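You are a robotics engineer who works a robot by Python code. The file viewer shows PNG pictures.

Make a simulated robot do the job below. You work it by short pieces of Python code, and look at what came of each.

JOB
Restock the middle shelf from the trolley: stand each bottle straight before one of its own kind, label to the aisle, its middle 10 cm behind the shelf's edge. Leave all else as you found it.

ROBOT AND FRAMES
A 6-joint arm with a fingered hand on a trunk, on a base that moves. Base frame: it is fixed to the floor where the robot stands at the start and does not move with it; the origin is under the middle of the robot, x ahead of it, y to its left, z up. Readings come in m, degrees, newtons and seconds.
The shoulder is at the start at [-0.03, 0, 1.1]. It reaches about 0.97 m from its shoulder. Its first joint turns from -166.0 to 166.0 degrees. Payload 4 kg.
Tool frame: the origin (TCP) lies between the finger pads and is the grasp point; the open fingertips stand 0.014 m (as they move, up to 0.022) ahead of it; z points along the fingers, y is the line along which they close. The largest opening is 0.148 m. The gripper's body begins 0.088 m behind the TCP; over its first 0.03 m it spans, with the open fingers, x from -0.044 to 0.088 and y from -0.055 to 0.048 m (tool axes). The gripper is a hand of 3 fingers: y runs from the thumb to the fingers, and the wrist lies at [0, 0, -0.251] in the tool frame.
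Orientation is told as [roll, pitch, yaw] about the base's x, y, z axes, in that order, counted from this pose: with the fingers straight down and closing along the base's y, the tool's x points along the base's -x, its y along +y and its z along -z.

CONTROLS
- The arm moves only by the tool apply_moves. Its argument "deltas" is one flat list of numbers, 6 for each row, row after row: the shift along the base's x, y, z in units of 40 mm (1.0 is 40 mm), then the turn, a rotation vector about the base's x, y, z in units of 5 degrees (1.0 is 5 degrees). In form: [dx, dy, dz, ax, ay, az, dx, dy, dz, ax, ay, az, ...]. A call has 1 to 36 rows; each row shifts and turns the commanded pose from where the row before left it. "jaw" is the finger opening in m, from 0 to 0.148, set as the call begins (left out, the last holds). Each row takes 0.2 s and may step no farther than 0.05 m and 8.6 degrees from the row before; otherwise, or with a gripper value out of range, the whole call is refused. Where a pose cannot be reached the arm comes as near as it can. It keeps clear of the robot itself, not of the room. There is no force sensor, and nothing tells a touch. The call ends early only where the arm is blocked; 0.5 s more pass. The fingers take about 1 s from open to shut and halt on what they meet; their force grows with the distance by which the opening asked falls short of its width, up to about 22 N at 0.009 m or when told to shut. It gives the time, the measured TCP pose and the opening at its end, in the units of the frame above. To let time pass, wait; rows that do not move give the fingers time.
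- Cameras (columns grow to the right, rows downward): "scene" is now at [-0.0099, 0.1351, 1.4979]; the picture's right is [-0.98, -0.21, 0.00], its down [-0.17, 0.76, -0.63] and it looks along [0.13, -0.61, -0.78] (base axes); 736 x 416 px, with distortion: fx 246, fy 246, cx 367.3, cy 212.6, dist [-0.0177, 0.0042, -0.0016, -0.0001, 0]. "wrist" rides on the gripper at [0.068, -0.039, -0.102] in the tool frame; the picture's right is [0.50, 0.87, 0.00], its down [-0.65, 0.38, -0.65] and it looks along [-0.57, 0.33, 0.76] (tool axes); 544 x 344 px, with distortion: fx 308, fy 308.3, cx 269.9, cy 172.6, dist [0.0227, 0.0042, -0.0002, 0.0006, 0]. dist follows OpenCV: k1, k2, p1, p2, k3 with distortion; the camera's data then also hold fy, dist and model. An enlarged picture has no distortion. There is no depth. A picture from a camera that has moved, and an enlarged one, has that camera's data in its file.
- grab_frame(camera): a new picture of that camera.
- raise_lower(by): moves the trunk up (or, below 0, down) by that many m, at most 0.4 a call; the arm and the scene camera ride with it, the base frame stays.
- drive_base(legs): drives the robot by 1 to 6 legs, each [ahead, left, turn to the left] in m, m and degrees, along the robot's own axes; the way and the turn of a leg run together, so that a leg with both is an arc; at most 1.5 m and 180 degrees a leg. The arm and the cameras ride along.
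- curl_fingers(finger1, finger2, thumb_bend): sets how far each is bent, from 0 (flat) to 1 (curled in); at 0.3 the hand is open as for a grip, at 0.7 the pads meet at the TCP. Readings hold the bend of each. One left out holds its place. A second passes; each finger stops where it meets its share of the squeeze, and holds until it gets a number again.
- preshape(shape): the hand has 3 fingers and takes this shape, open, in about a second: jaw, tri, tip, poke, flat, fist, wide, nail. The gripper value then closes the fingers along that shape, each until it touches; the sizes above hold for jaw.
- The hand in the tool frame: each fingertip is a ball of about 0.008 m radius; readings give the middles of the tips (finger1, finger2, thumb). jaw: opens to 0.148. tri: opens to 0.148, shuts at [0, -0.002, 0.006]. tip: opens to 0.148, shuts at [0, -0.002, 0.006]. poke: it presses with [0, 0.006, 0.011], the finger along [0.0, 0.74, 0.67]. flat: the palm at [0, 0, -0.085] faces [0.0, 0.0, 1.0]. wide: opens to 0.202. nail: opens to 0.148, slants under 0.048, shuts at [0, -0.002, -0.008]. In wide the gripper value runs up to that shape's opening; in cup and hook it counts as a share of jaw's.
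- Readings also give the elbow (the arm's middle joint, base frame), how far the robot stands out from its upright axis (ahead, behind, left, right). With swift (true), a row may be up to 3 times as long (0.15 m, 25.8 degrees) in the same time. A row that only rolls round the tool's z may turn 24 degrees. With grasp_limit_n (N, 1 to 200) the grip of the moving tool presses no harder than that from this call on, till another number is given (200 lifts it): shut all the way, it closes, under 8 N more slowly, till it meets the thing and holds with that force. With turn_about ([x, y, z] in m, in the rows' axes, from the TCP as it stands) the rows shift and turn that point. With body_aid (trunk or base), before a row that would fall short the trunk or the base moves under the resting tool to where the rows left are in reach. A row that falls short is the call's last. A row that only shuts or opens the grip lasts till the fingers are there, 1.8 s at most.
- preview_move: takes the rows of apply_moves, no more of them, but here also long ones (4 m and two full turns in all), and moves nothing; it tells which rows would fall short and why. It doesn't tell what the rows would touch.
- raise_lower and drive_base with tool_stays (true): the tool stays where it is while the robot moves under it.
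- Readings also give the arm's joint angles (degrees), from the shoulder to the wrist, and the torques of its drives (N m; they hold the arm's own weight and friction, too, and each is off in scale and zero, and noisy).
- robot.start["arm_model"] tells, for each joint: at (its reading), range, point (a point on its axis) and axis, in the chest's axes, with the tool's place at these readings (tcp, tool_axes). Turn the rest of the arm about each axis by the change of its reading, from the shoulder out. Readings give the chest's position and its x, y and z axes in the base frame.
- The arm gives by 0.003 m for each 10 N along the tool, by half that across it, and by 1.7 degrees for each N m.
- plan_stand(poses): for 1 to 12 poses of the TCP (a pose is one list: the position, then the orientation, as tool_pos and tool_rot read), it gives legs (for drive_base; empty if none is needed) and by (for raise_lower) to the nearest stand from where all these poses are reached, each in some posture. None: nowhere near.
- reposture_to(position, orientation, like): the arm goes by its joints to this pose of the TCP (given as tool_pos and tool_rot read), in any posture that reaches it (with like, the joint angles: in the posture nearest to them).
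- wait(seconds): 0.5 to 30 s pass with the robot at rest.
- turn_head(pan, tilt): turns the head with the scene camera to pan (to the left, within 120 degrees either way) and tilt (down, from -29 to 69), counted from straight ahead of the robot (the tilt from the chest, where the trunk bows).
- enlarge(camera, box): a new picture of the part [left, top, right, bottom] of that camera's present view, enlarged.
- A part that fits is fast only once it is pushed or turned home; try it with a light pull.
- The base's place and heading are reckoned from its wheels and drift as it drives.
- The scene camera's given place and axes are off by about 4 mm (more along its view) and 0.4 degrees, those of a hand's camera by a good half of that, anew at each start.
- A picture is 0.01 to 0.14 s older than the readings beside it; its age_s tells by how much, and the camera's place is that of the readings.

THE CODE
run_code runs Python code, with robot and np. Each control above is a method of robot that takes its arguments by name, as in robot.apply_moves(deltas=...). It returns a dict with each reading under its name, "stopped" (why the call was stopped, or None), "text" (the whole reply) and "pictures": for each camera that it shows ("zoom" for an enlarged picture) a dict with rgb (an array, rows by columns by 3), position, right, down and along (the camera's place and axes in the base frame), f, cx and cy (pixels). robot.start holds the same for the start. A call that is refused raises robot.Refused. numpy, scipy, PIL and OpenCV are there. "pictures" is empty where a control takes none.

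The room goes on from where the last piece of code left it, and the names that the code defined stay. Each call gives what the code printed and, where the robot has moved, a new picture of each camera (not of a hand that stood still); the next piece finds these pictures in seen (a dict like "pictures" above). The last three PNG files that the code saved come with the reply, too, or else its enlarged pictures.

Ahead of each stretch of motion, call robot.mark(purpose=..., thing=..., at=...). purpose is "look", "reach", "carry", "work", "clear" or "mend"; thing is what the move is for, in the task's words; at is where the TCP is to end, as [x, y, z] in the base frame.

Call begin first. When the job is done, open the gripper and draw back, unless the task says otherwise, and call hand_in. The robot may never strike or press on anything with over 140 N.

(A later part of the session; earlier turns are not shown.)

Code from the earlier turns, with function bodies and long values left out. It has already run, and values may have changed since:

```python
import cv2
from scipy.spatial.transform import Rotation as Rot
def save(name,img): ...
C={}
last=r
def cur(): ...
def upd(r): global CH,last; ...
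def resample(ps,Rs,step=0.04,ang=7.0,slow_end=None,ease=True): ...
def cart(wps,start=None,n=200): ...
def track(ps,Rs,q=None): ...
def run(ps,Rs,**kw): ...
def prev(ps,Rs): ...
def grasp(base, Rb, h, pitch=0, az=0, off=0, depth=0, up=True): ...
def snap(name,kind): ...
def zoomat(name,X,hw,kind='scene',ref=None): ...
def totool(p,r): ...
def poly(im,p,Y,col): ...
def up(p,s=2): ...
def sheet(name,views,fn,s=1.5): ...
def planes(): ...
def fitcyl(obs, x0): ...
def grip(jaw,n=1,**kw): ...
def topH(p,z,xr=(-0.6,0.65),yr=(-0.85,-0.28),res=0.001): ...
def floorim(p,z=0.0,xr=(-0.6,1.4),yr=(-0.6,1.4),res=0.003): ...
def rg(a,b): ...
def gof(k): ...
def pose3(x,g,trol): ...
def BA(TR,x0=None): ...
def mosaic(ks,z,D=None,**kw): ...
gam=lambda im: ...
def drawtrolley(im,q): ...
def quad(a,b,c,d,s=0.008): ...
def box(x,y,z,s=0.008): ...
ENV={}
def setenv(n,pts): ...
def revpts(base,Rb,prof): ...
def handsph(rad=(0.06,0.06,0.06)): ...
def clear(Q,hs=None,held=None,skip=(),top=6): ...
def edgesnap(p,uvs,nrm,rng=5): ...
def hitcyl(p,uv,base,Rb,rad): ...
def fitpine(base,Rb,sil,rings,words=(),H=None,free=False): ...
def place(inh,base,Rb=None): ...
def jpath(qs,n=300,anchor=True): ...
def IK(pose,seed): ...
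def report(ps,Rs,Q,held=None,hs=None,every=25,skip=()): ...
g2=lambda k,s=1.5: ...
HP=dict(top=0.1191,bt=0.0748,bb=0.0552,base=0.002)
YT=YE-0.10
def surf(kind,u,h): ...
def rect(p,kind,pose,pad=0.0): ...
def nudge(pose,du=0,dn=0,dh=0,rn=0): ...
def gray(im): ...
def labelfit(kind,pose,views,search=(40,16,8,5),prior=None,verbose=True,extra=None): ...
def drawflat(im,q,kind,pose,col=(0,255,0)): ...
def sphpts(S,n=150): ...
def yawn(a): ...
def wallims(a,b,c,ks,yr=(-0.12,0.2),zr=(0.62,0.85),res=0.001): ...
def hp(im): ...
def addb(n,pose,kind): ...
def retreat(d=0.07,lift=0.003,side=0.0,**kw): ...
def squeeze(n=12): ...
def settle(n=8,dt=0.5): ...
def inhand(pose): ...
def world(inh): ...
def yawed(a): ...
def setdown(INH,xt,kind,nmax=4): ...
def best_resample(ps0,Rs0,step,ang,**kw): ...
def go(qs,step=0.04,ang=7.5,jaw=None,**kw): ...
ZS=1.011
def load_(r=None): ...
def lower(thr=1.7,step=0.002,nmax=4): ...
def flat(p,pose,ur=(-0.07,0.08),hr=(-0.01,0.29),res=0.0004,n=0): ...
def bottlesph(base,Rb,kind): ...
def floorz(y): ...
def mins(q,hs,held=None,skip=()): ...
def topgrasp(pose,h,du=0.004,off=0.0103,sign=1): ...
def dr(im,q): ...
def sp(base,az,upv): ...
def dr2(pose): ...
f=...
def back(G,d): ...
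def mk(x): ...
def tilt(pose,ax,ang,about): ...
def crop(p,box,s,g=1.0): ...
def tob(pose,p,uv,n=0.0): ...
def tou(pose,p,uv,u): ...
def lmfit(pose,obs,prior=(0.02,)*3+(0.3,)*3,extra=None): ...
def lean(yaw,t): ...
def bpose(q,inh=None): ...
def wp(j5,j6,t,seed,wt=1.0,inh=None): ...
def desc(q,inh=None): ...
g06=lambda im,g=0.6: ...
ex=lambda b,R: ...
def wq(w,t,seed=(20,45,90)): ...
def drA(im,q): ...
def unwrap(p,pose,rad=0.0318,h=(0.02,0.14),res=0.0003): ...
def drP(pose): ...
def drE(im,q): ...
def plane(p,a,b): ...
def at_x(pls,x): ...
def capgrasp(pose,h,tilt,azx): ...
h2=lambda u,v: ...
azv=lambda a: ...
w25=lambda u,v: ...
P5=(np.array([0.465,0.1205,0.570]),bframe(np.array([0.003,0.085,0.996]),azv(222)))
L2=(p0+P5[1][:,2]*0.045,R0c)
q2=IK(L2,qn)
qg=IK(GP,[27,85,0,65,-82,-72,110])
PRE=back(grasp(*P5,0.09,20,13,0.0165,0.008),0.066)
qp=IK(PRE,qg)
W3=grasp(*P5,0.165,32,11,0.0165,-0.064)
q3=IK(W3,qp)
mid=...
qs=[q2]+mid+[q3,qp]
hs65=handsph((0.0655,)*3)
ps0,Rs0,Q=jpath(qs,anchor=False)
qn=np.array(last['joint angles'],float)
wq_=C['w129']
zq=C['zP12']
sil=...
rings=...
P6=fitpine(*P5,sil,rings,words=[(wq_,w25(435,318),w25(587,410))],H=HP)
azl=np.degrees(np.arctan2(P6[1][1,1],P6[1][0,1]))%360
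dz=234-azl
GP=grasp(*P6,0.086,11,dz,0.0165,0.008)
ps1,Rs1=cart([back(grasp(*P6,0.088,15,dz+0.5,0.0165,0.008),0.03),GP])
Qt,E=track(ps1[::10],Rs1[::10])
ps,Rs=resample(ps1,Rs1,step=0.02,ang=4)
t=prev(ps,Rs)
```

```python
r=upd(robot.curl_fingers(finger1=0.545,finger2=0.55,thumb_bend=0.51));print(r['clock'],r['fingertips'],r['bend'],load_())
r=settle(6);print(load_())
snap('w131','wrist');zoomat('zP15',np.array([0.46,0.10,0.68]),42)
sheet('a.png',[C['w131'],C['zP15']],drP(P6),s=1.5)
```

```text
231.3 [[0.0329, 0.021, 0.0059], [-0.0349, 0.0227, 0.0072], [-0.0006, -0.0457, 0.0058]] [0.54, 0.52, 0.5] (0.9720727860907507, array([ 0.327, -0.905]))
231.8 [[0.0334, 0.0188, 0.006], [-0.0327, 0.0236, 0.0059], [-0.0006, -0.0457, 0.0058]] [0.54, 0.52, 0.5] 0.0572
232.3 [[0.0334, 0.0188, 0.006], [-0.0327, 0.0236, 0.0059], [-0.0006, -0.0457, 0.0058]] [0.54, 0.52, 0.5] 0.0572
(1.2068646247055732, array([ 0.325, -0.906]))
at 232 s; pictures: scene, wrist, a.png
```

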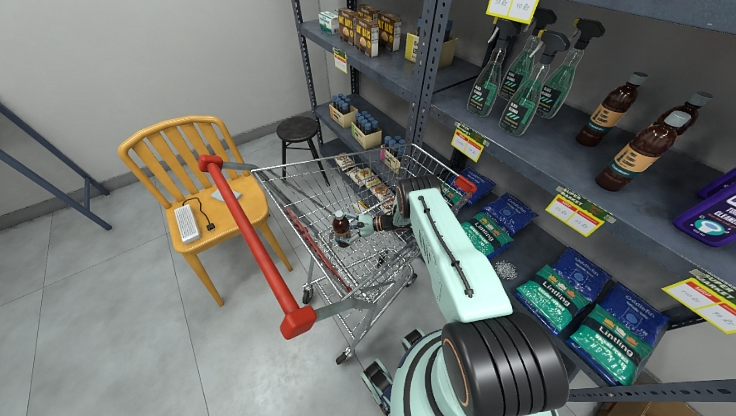

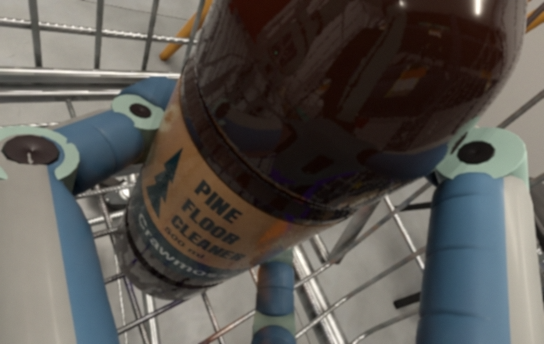

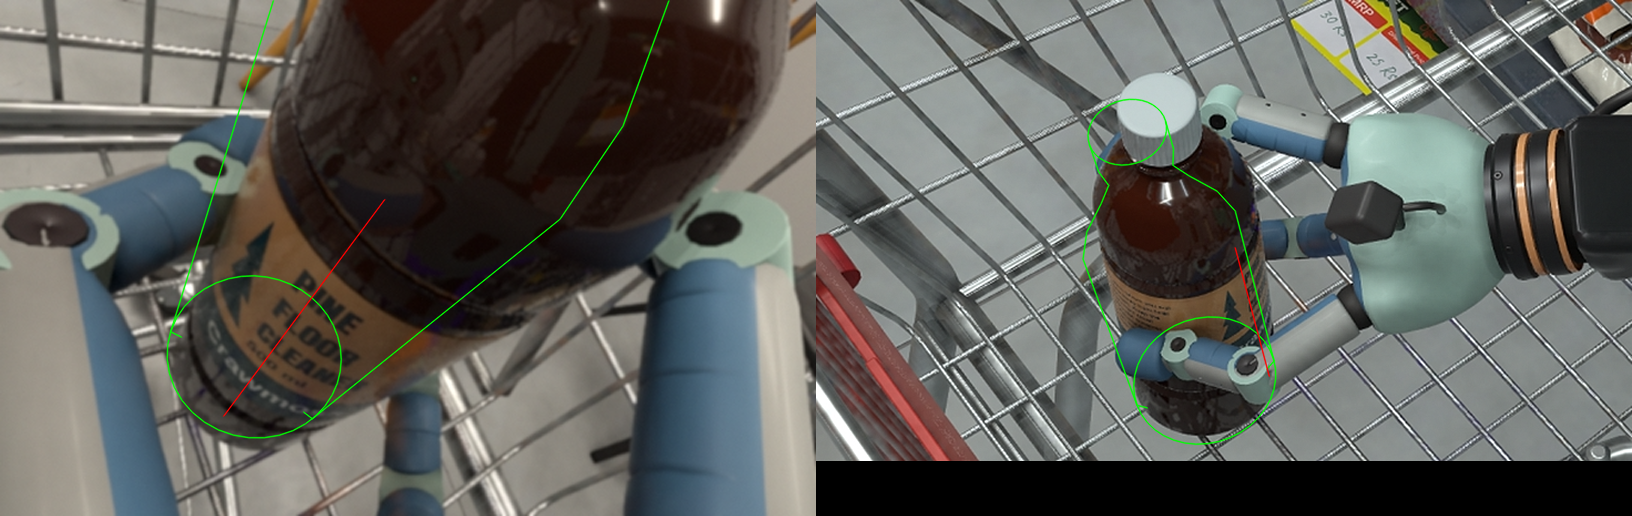

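```python
r=upd(robot.curl_fingers(finger1=0.575,finger2=0.58,thumb_bend=0.55));print(r['clock'],r['fingertips'],r['bend'],load_())
r=settle(6);print(load_())
snap('w132','wrist');zoomat('zP16',np.array([0.46,0.10,0.68]),42)
sheet('a.png',[C['w132'],C['zP16']],drP(P6),s=1.5)
save('c.png',cv2.resize(g06(C['w132']['rgb'],0.6),None,fx=2.5,fy=2.5,interpolation=cv2.INTER_CUBIC))
save('b.png',cv2.resize(g06(C['zP16']['rgb'],0.7),None,fx=2,fy=2,interpolation=cv2.INTER_CUBIC))
```

```text
233.1 [[0.0297, 0.0164, 0.0068], [-0.0311, 0.022, 0.0072], [-0.0005, -0.0477, 0.0076]] [0.56, 0.54, 0.52] (1.0288976326146693, array([ 0.328, -0.904]))
233.6 [[0.029, 0.0156, 0.0051], [-0.0301, 0.0219, 0.0068], [0.0006, -0.048, 0.0082]] [0.57, 0.54, 0.52] 0.0544
234.1 [[0.029, 0.0156, 0.0051], [-0.0301, 0.0219, 0.0068], [0.0006, -0.048, 0.0082]] [0.57, 0.54, 0.52] 0.0544
(1.2145884526373316, array([ 0.328, -0.904]))
at 234 s; pictures: scene, wrist, a.png, c.png, b.png
```

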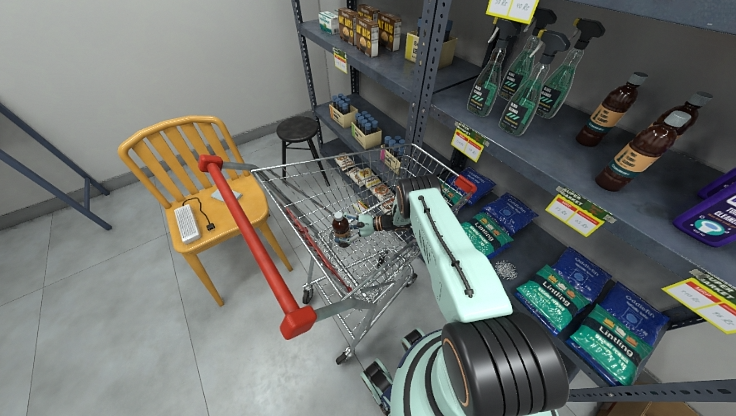

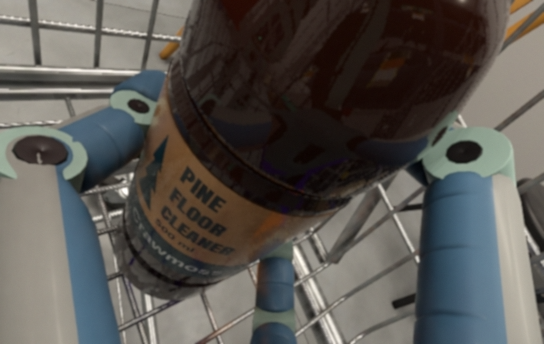

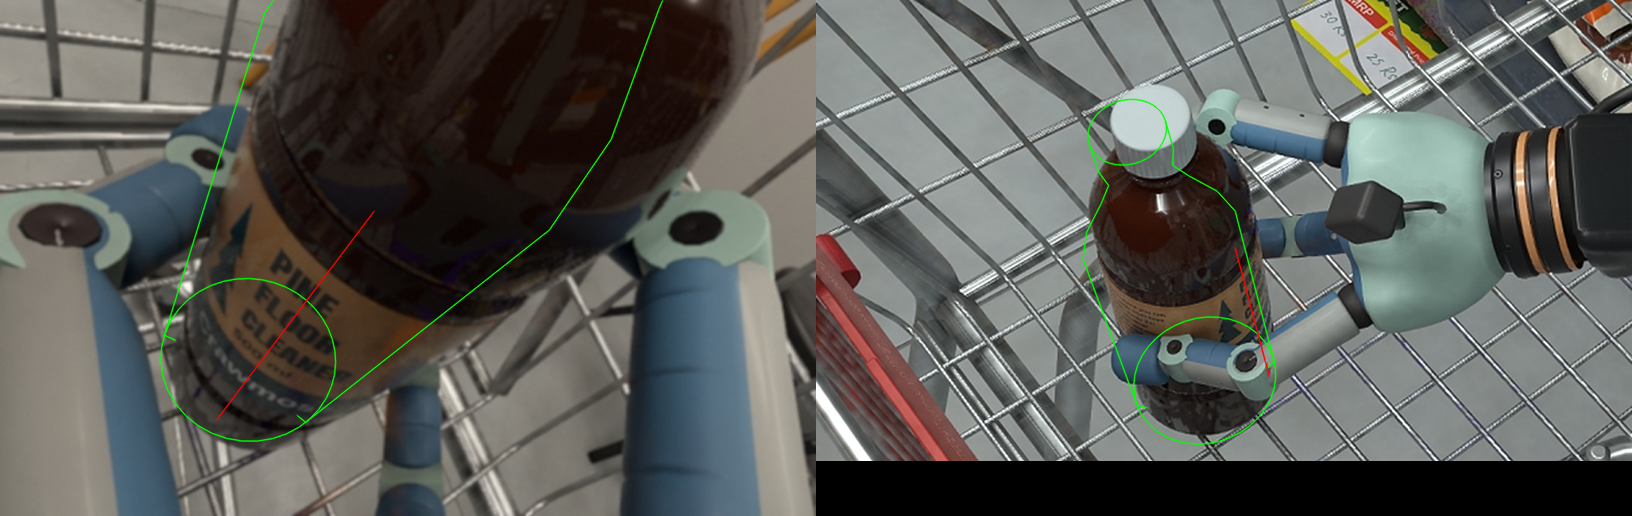

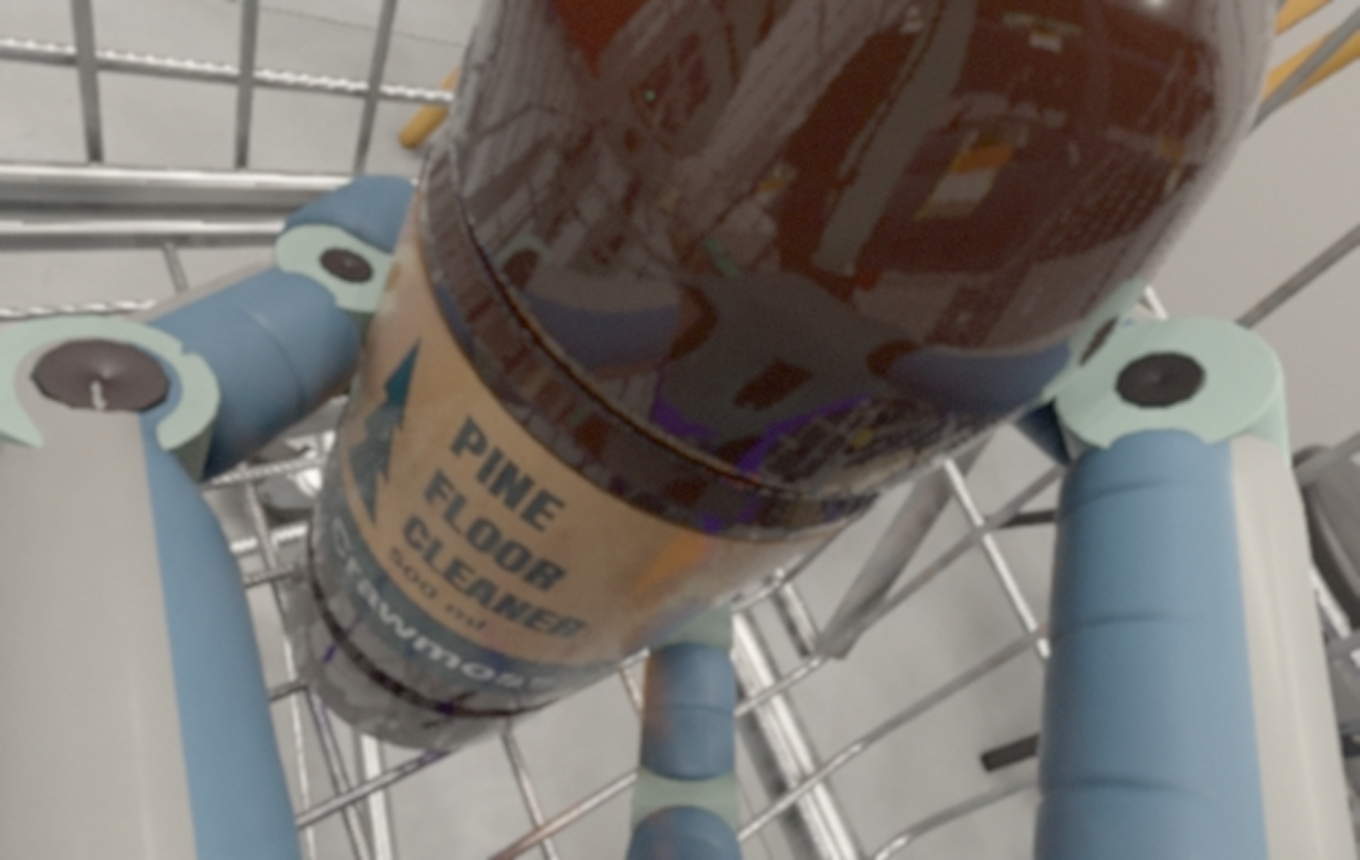

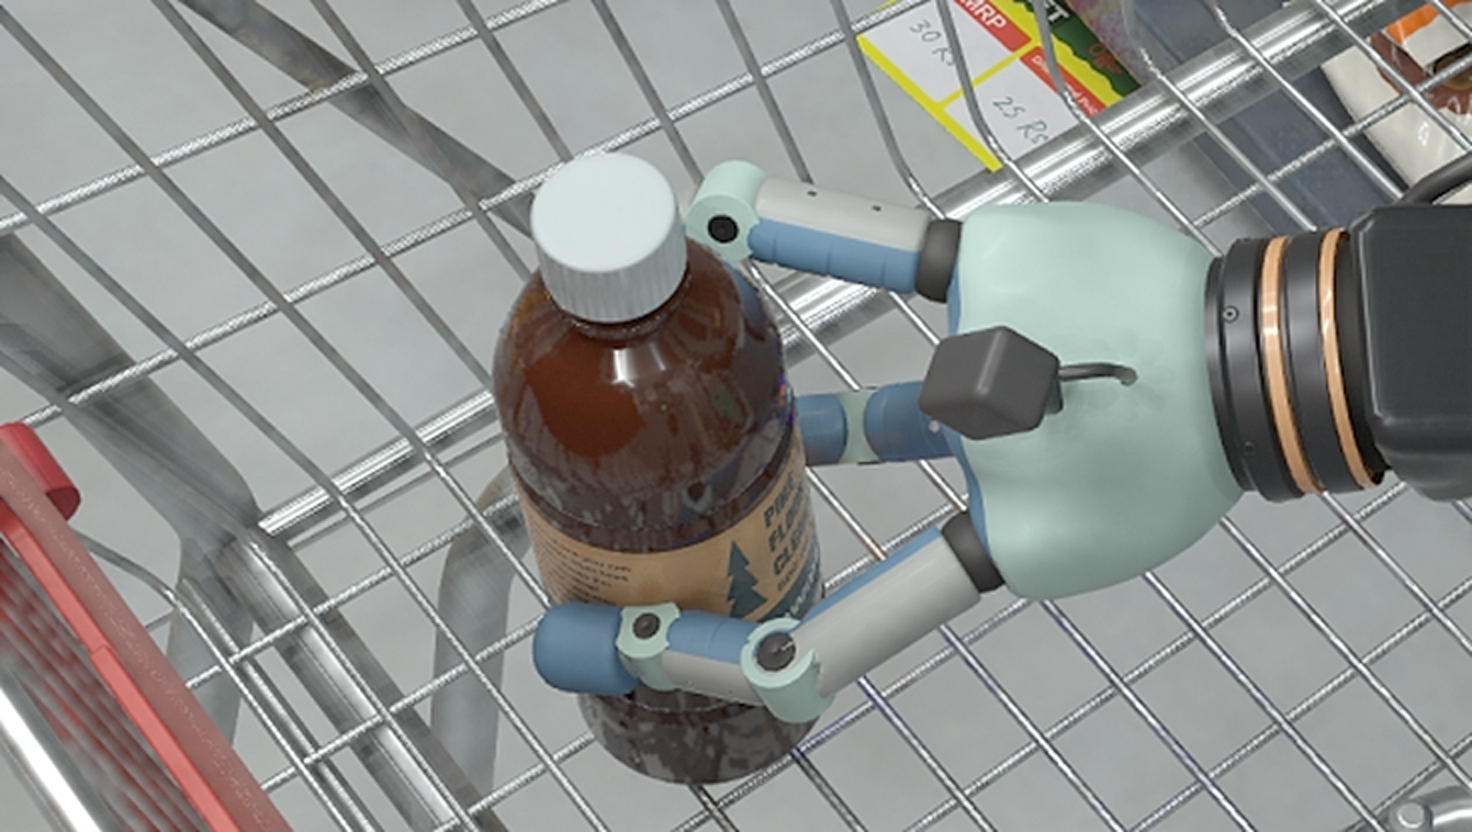

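```python
p0,R0c=cur()
robot.mark(purpose="carry",thing="pine floor cleaner bottle",at=[0.08,-0.468,1.098])
ps,Rs=resample(*cart([(p0+[0,-0.003,0.045],R0c)]),step=0.013)
r=run(ps,Rs);print(r['clock'],r['fingertips'],r['bend'],load_())
r=settle(3);print(load_())
snap('w133','wrist');zoomat('zP17',np.array([0.46,0.10,0.72]),42)
save('c.png',cv2.resize(g06(C['w133']['rgb'],0.6),None,fx=2.5,fy=2.5,interpolation=cv2.INTER_CUBIC))
save('b.png',cv2.resize(g06(C['zP17']['rgb'],0.7),None,fx=2,fy=2,interpolation=cv2.INTER_CUBIC))
```

```text
err [ 0.7  0.5 -0.6] [ 0.117 -0.228 -0.078]
235.5 [[0.0281, 0.015, 0.0054], [-0.0298, 0.0211, 0.007], [0.0006, -0.048, 0.0082]] [0.57, 0.54, 0.52] (2.2296535038563707, array([ 0.317, -0.91 ]))
236.0 [[0.0281, 0.015, 0.0054], [-0.0298, 0.0211, 0.007], [0.0006, -0.048, 0.0082]] [0.57, 0.54, 0.52] 0.0544
(2.205628204949238, array([ 0.315, -0.91 ]))
at 236 s; pictures: scene, wrist, c.png, b.png
```

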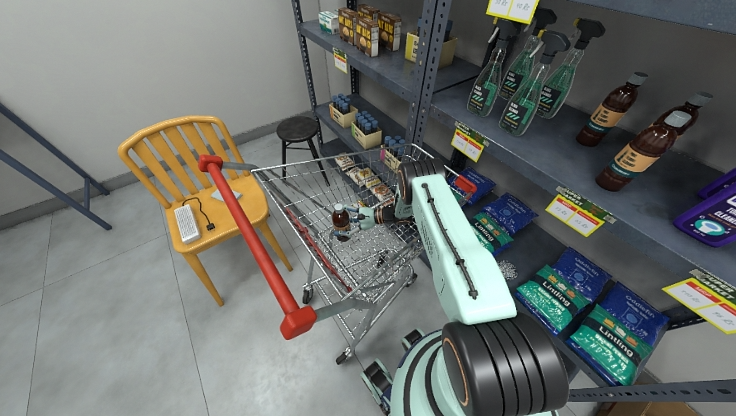

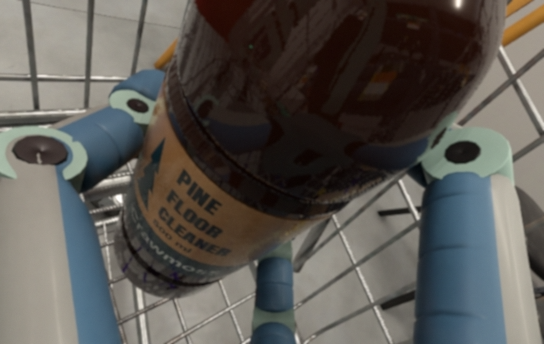

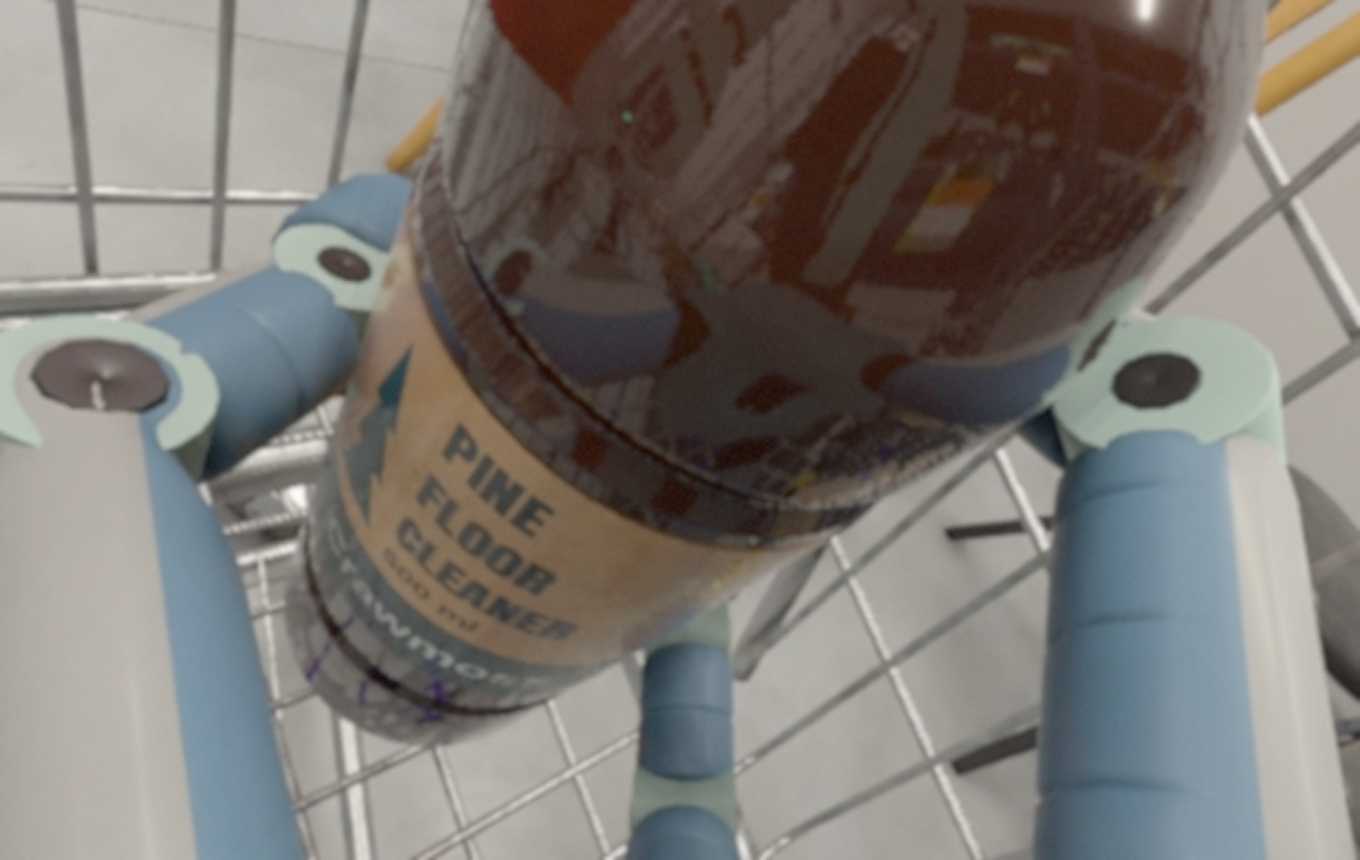

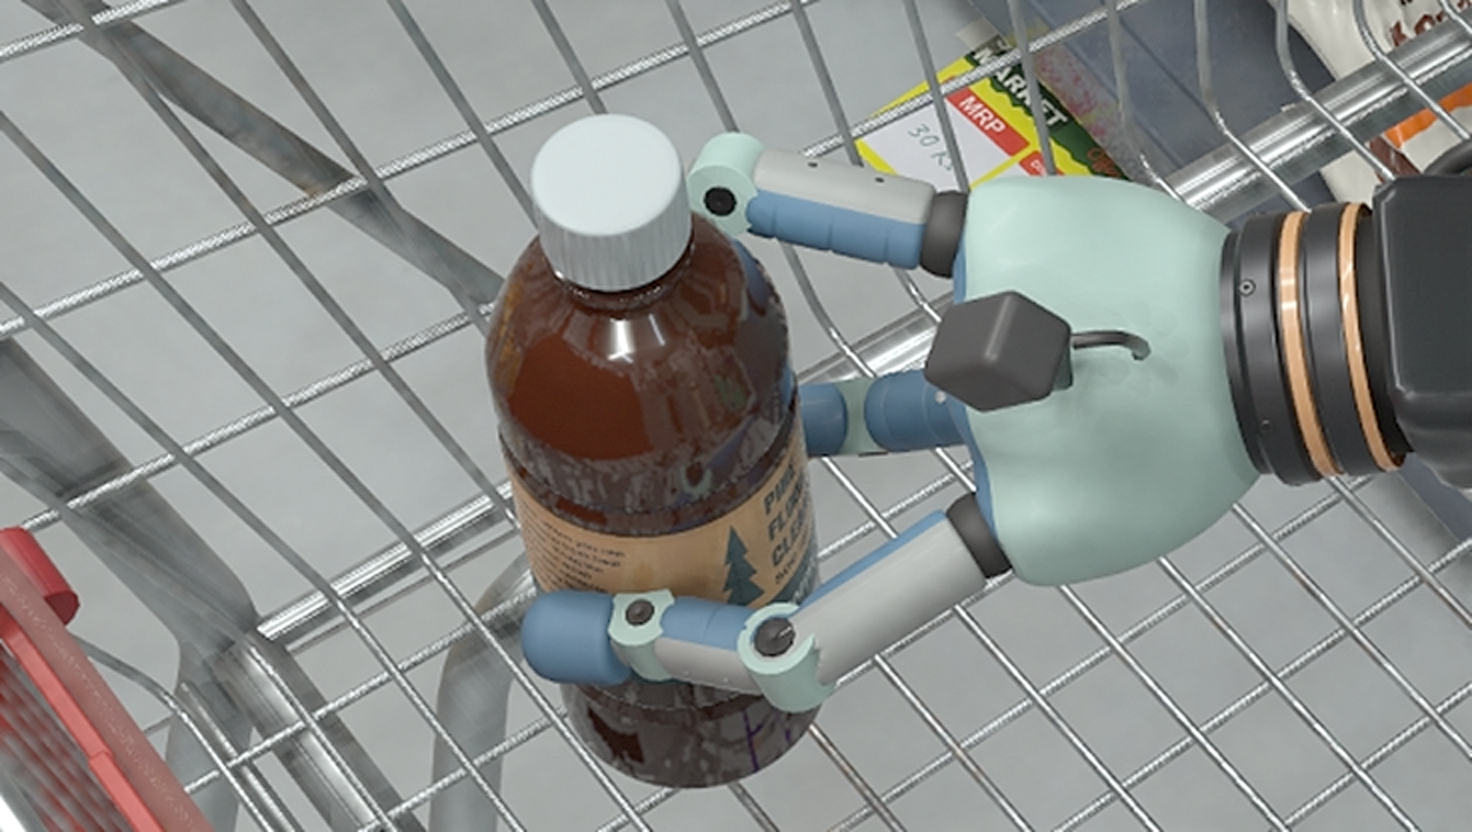

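```python
wq_=C['w133'];zq=C['zP17']
sil=[(zq,h2(*a)) for a in [(497,420),(523,540),(565,700),(801,400),(815,540)]]+[(wq_,w25(*a)) for a in [(400,235),(345,400),(305,530),(815,547),(700,613),(580,686)]]
rings=[('top',zq,h2(*a)) for a in [(545,502),(640,534),(720,520),(780,470)]]+[('base',zq,h2(*a)) for a in [(610,762),(695,787),(780,758)]]+[('top',wq_,w25(*a)) for a in [(425,290),(470,385),(550,465),(640,522),(750,548)]]+[('bt',wq_,w25(*a)) for a in [(350,520),(400,595),(480,648),(560,667)]]+[('base',wq_,w25(*a)) for a in [(330,705),(420,745)]]
P7=fitpine(P6[0]+[0,-0.003,0.045],P6[1],sil,rings,words=[(wq_,w25(328,530),w25(545,690))],H=HP);print(P7,np.degrees(np.arctan2(P7[1][1,1],P7[1][0,1]))%360)
INH=inhand(P7);print(INH)
sheet('a.png',[wq_,zq],drP(P7),s=1.5)
save('b.png',np.vstack([unwrap(wq_,P7),unwrap(C['w129'],P6)]))
if 'pineS' in ENV: del ENV['pineS']
held=bottlesph(*INH,'pine');hsH=handsph((0.035,0.04,0.048))
qpl=IK(place(INH,(0.095,YT,ZS)),[70,20,0,120,20,-45,80]);print(qpl.round(0),f(mins(qpl,hsH,held)))
```

```text
rms 0.9073114605875976 rad 0.03306832392302019 {'top': np.float64(0.1193204337538192), 'bt': np.float64(0.0744771204126073), 'bb': np.float64(0.0552), 'base': np.float64(0.0021021742418423505)}
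(array([0.471, 0.112, 0.611]), array([[-0.584, -0.811, -0.036],
       [ 0.81 , -0.585,  0.043],
       [-0.056, -0.004,  0.998]])) 215.837570301077
(array([-0.087, -0.013,  0.008]), array([[ 0.078, -0.232,  0.97 ],
       [-0.949, -0.315,  0.001],
       [ 0.305, -0.92 , -0.245]]))
[ 75.  25.   0. 116.  -8. -40. 104.] bottle-board -4, fing-board 29, fing-pine1 37, hand-pine1 50
at 236 s; pictures: a.png, b.png
```

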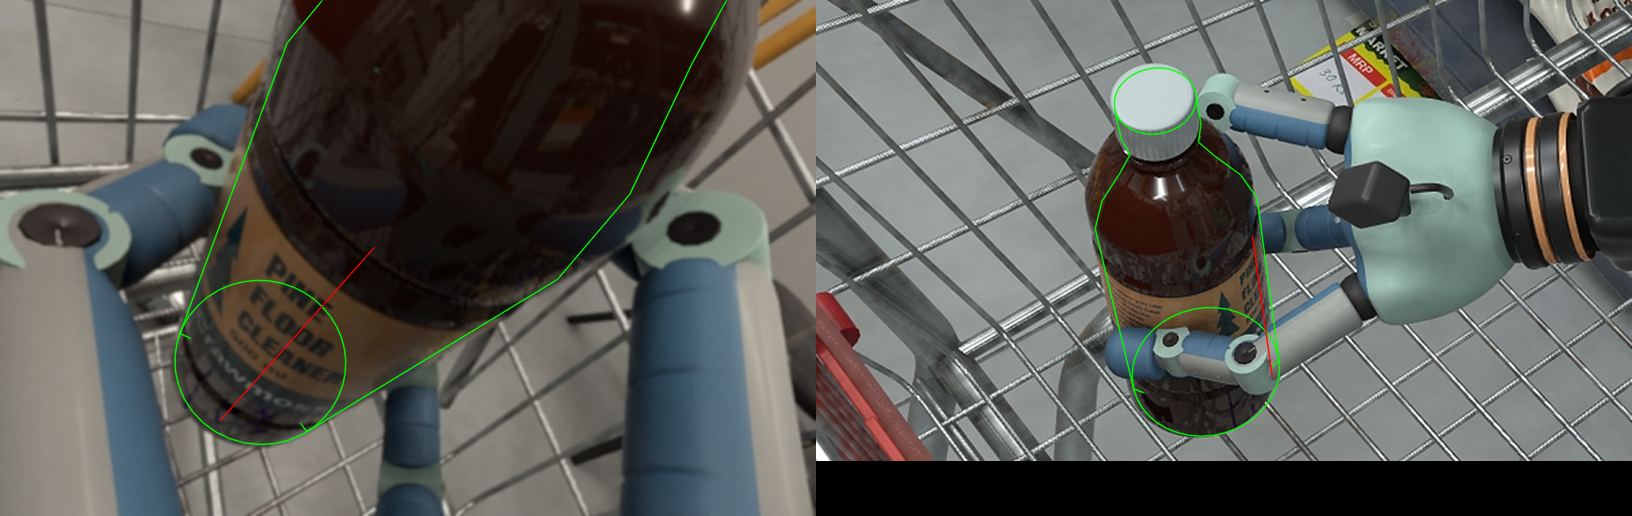

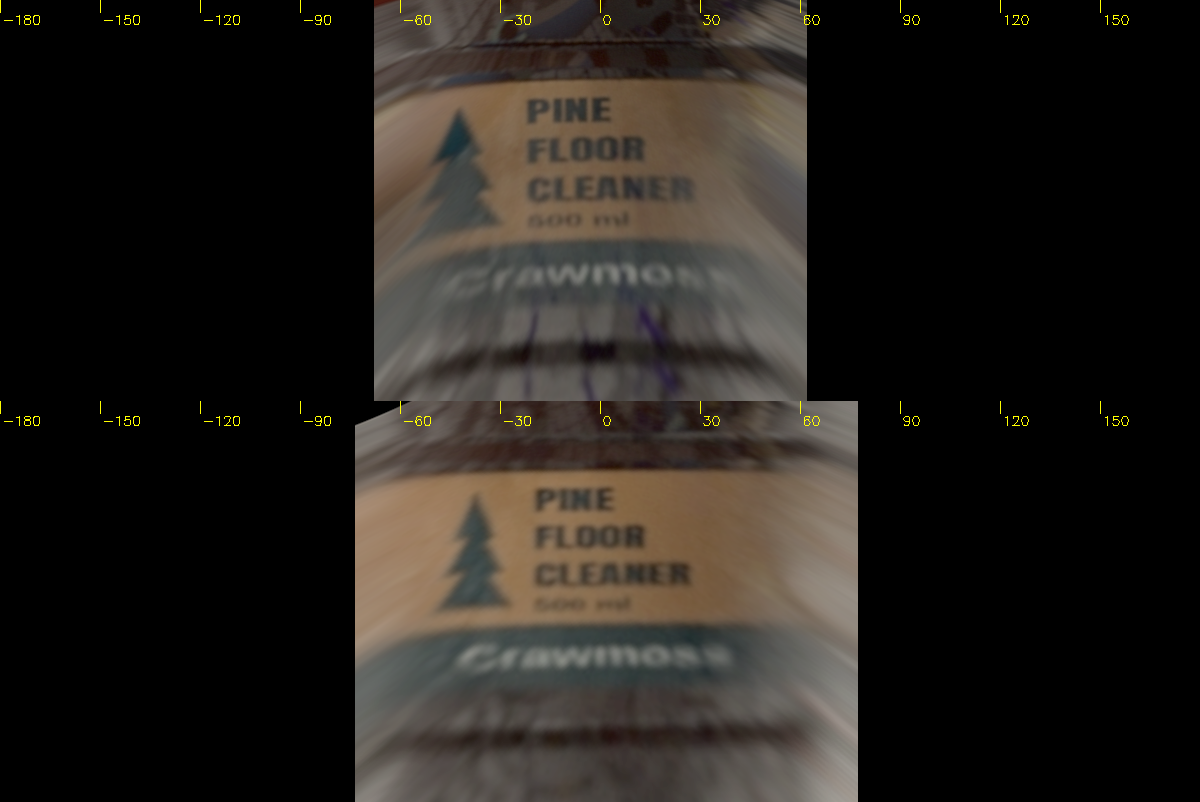

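```python
qn=np.array(last['joint angles'],float);print(desc(qn))
q=qn;mids=[]
for j5,j6,t in [(-76,-68,(0.47,0.095,0.72)),(-58,-54,(0.46,0.035,0.82)),(-38,-44,(0.42,-0.07,0.91)),(-22,-40,(0.34,-0.19,0.99)),(-12,-41,(0.225,-0.29,1.04))]:
    q=wp(j5,j6,np.array(t),q);mids.append(q);print(desc(q),f(mins(q,hsH,held)))
qpre=IK(place(INH,(0.113,-0.385,ZS+0.024),yawed(3)),qpl);print(desc(qpre))
qs=[qn]+mids+[qpre]
ps0,Rs0,Q=jpath(qs);clear(Q[::3],hsH,held,top=8)
for q in Q[::30]: print(desc(q))
```

```text
[ 27.  80.   0.  74. -84. -77. 106.] base [0.471 0.113 0.611] tilt 3 az 216
[ 27.  59.   0.  95. -76. -68. 110.] base [0.477 0.095 0.722] tilt 6 az 204 fing-far 67, fore-near 70, bottle-far 82, upper-handle 102
[ 29.  39.   0. 111. -58. -54. 114.] base [0.477 0.033 0.832] tilt 11 az 180 fing-far 74, bottle-far 85, fore-near 95, hand-near 125
[ 35.  24.   0. 121. -38. -44. 113.] base [ 0.433 -0.075  0.928] tilt 10 az 152 bottle-far 148, fing-far 167, upper-far inf, upper-front inf
[ 47.  13.   0. 127. -22. -40. 109.] base [ 0.345 -0.194  1.002] tilt 6 az 128 fing-board 123, bottle-board 130, bottle-upper 173, bottle-near 179
[ 60.   9.   0. 131. -12. -41. 105.] base [ 0.225 -0.291  1.042] tilt 1 az 108 bottle-board 56, fing-board 78, bottle-upper 104, fing-glass2 104
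[ 72.  15.   0. 127.  -8. -42. 103.] base [ 0.113 -0.385  1.035] tilt nan az 93
clear: bottle-board 21@99, bottle-floor 43@0, fore-near 53@0, fing-board 55@99, fing-far 64@19, upper-handle 73@0, fing-floor 74@0, fing-flap 77@0
[ 27.  80.   0.  74. -84. -77. 106.] base [0.471 0.113 0.611] tilt 3 az 216
[ 27.  62.   0.  92. -77. -69. 110.] base [0.476 0.099 0.708] tilt 6 az 206
[ 28.  48.   0. 104. -67. -61. 112.] base [0.481 0.067 0.782] tilt 10 az 192
[ 29.  38.   0. 112. -56. -53. 114.] base [0.475 0.024 0.842] tilt 12 az 177
[ 32.  29.   0. 118. -45. -47. 113.] base [ 0.455 -0.031  0.893] tilt 11 az 162
[ 36.  22.   0. 122. -36. -43. 113.] base [ 0.425 -0.088  0.938] tilt 10 az 149
[ 42.  17.   0. 125. -27. -41. 111.] base [ 0.383 -0.149  0.978] tilt 7 az 137
[ 48.  13.   0. 128. -20. -40. 108.] base [ 0.329 -0.209  1.009] tilt 5 az 125
[ 56.  10.   0. 131. -14. -41. 106.] base [ 0.26  -0.264  1.034] tilt 2 az 114
[ 64.  10.   0. 130. -10. -41. 104.] base [ 0.189 -0.321  1.046] tilt nan az 103
at 236 s; pictures: none, as the robot has not moved
```

```python
r=go(qs,step=0.038,ang=7.0,slow_end=(0.02,0.018))
print(r['bend'],load_())
snap('w134','wrist');P8=world(INH);zoomat('zP18',P8[0]+[0,0,0.1],75)
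save('c.png',cv2.resize(g06(C['w134']['rgb'],0.6),None,fx=2.5,fy=2.5,interpolation=cv2.INTER_CUBIC))
sheet('a.png',[C['w134'],C['zP18']],drP(P8),s=1.5)
save('b.png',np.dstack([g06(C['w133']['rgb'])[...,0],g06(C['w134']['rgb'])[...,0],g06(C['w134']['rgb'])[...,0]]).repeat(2,0).repeat(2,1))
```

```text
28 in reach
err [-0.862  0.516  1.91 ] [ 0.     0.348 -0.017]
241.7 [72.2, 15.0, 0.0, 127.0, -7.4, -41.3, 102.6] planned [ 72.  15.   0. 127.  -8. -42. 103.] [2.66, -16.87, -0.98, -7.35, 0.36, -2.13, 0.03] [[0.0251, 0.0131, 0.0046], [-0.0298, 0.0211, 0.007], [0.0006, -0.048, 0.0082]]
[0.59, 0.54, 0.52] (2.260629882208849, array([ 0.144, -0.945]))
at 242 s; pictures: scene, wrist, c.png, a.png, b.png
```

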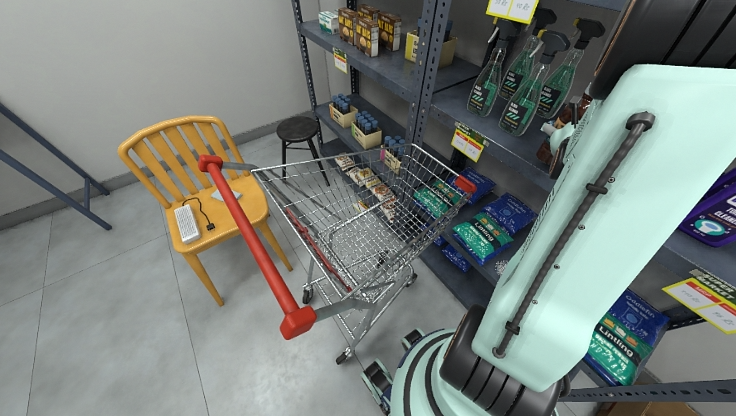

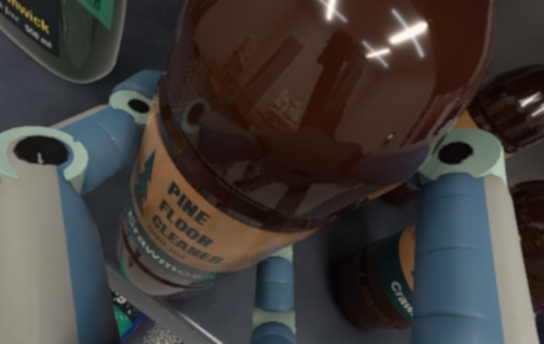

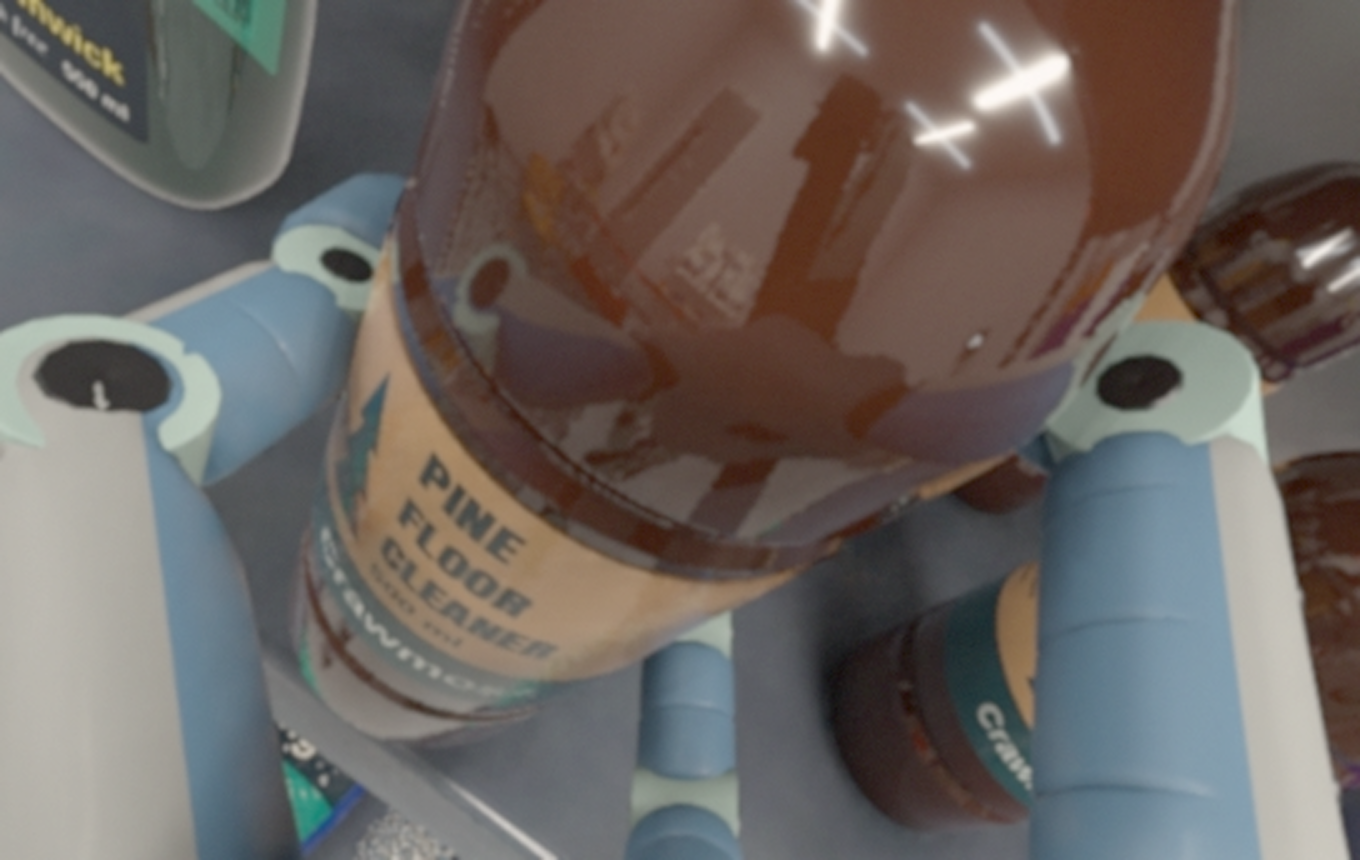

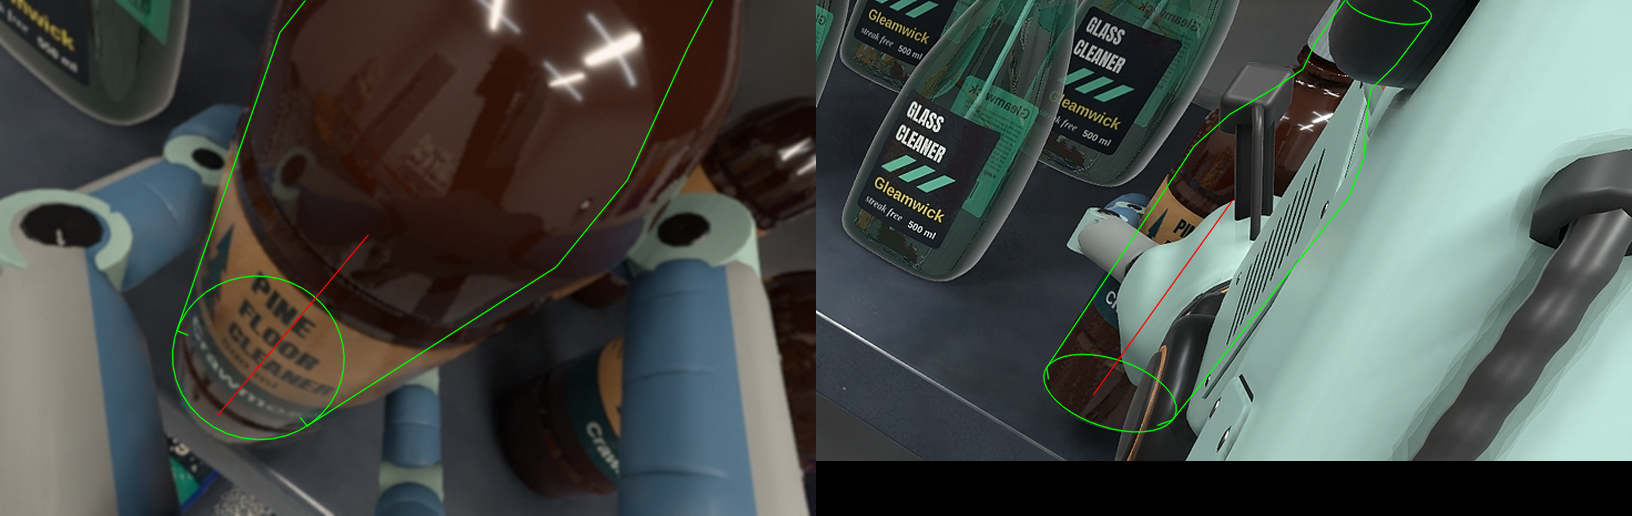

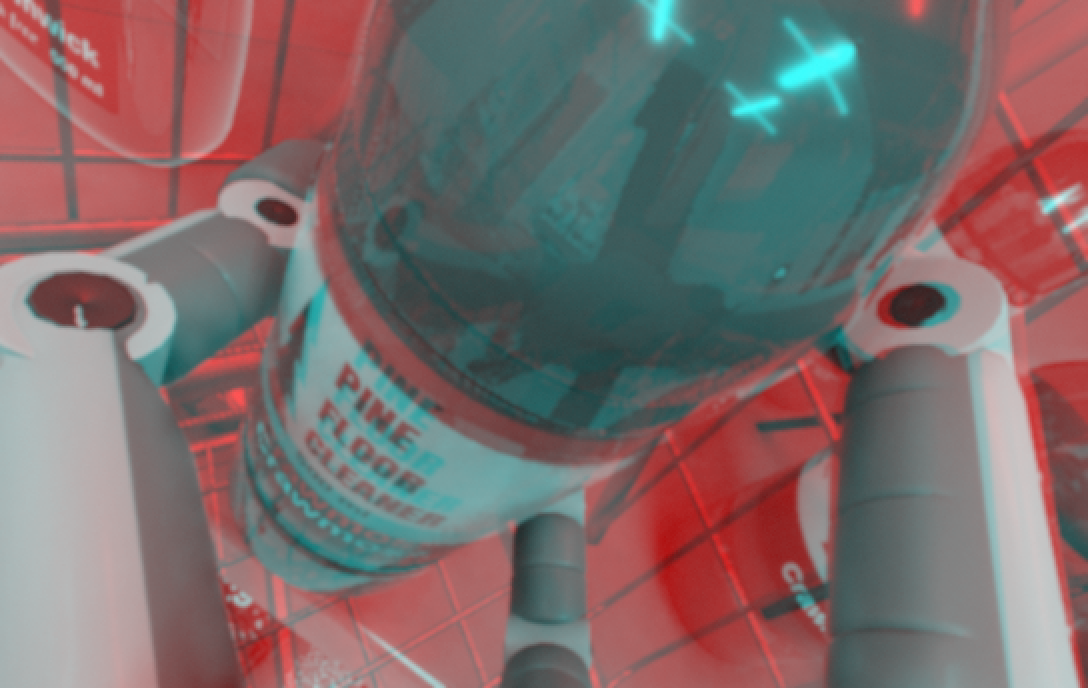

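```python
save('b.png',cv2.resize(g06(C['zP18']['rgb'],0.55),None,fx=2,fy=2,interpolation=cv2.INTER_CUBIC))
```

```text
at 242 s; pictures: b.png
```

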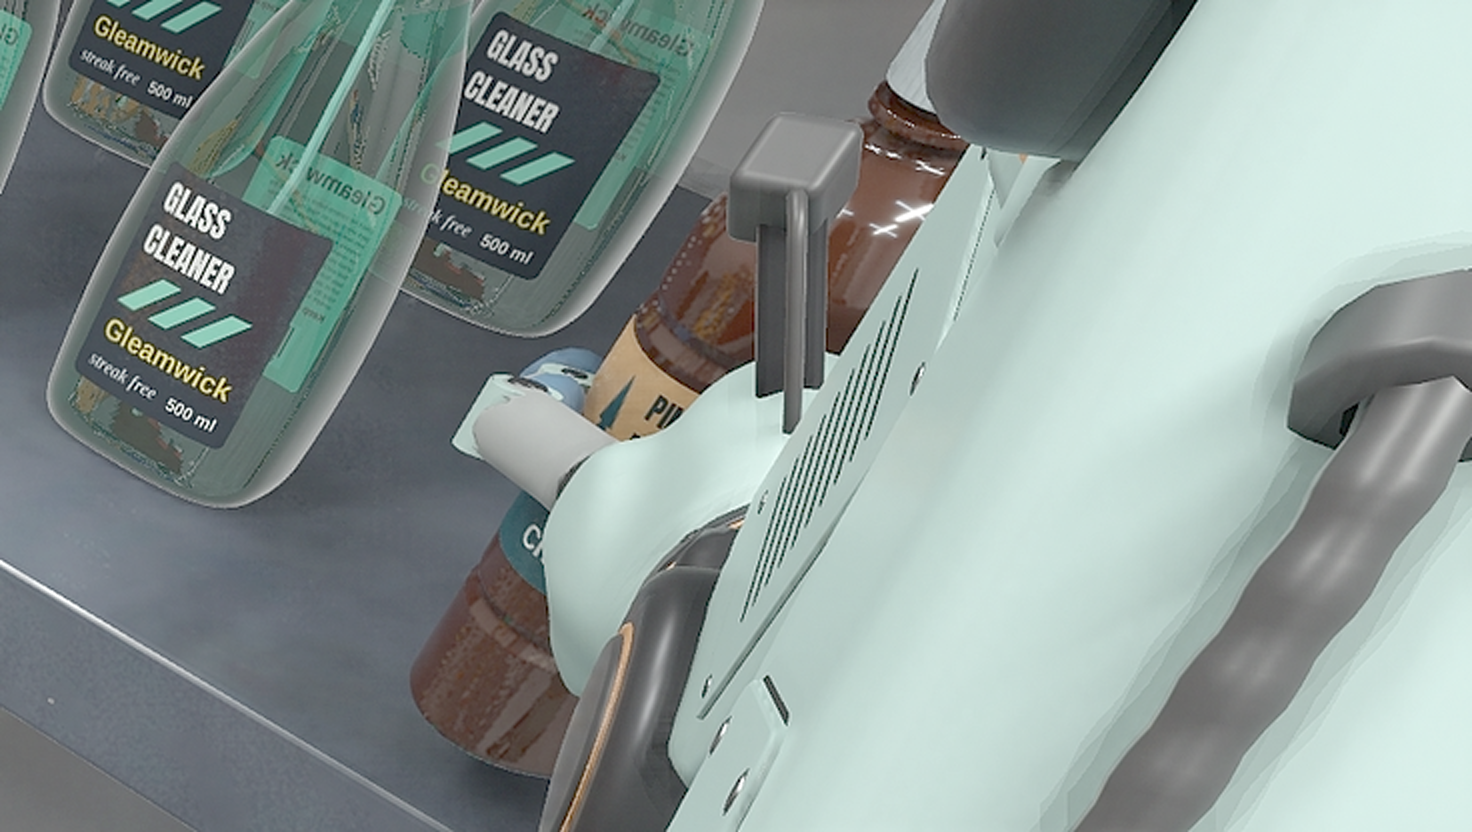

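```python
wq_=C['w134'];zq=C['zP18']
sil=[(zq,h2(*a)) for a in [(665,268),(600,368),(508,515),(430,640)]]+[(wq_,w25(*a)) for a in [(385,240),(335,405),(303,560),(800,572),(700,627),(620,668)]]
rings=[('top',zq,h2(*a)) for a in [(640,345),(690,388)]]+[('bb',zq,h2(*a)) for a in [(505,560),(540,592)]]+[('base',zq,h2(*a)) for a in [(430,720),(490,765),(540,778)]]+[('top',wq_,w25(*a)) for a in [(402,320),(440,410),(520,505),(620,562),(720,580)]]+[('bt',wq_,w25(*a)) for a in [(335,505),(370,590),(450,655),(545,681)]]+[('base',wq_,w25(*a)) for a in [(330,705),(410,742)]]
P9=fitpine(*P8,sil,rings,words=[(wq_,w25(322,538),w25(535,692))],H=HP);print(P9,np.degrees(np.arctan2(P9[1][1,1],P9[1][0,1]))%360)
sheet('a.png',[wq_,zq],drP(P9),s=1.5)
save('b.png',np.vstack([unwrap(wq_,P9,0.0322),unwrap(zq,P9,0.0322),unwrap(C['w129'],P6,0.0322)])[:,300:900])
INH2=inhand(P9);print(INH2,np.degrees(Rot.from_matrix(INH2[1]@INH[1].T).as_rotvec()))
```

```text
rms 0.7398630611914622 rad 0.03214055797176989 {'top': np.float64(0.1191191837924663), 'bt': np.float64(0.07479984962836773), 'bb': np.float64(0.0550364425012245), 'base': np.float64(0.0021457770979218024)}
(array([ 0.109, -0.382,  1.041]), array([[ 0.999, -0.03 ,  0.017],
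       [ 0.029,  0.998,  0.047],
       [-0.019, -0.047,  0.999]])) 91.73304804758627
(array([-0.084, -0.012,  0.004]), array([[ 0.071, -0.275,  0.959],
       [-0.942, -0.336, -0.027],
       [ 0.329, -0.901, -0.283]])) [-1.63   2.291 -1.203]
at 242 s; pictures: a.png, b.png
```

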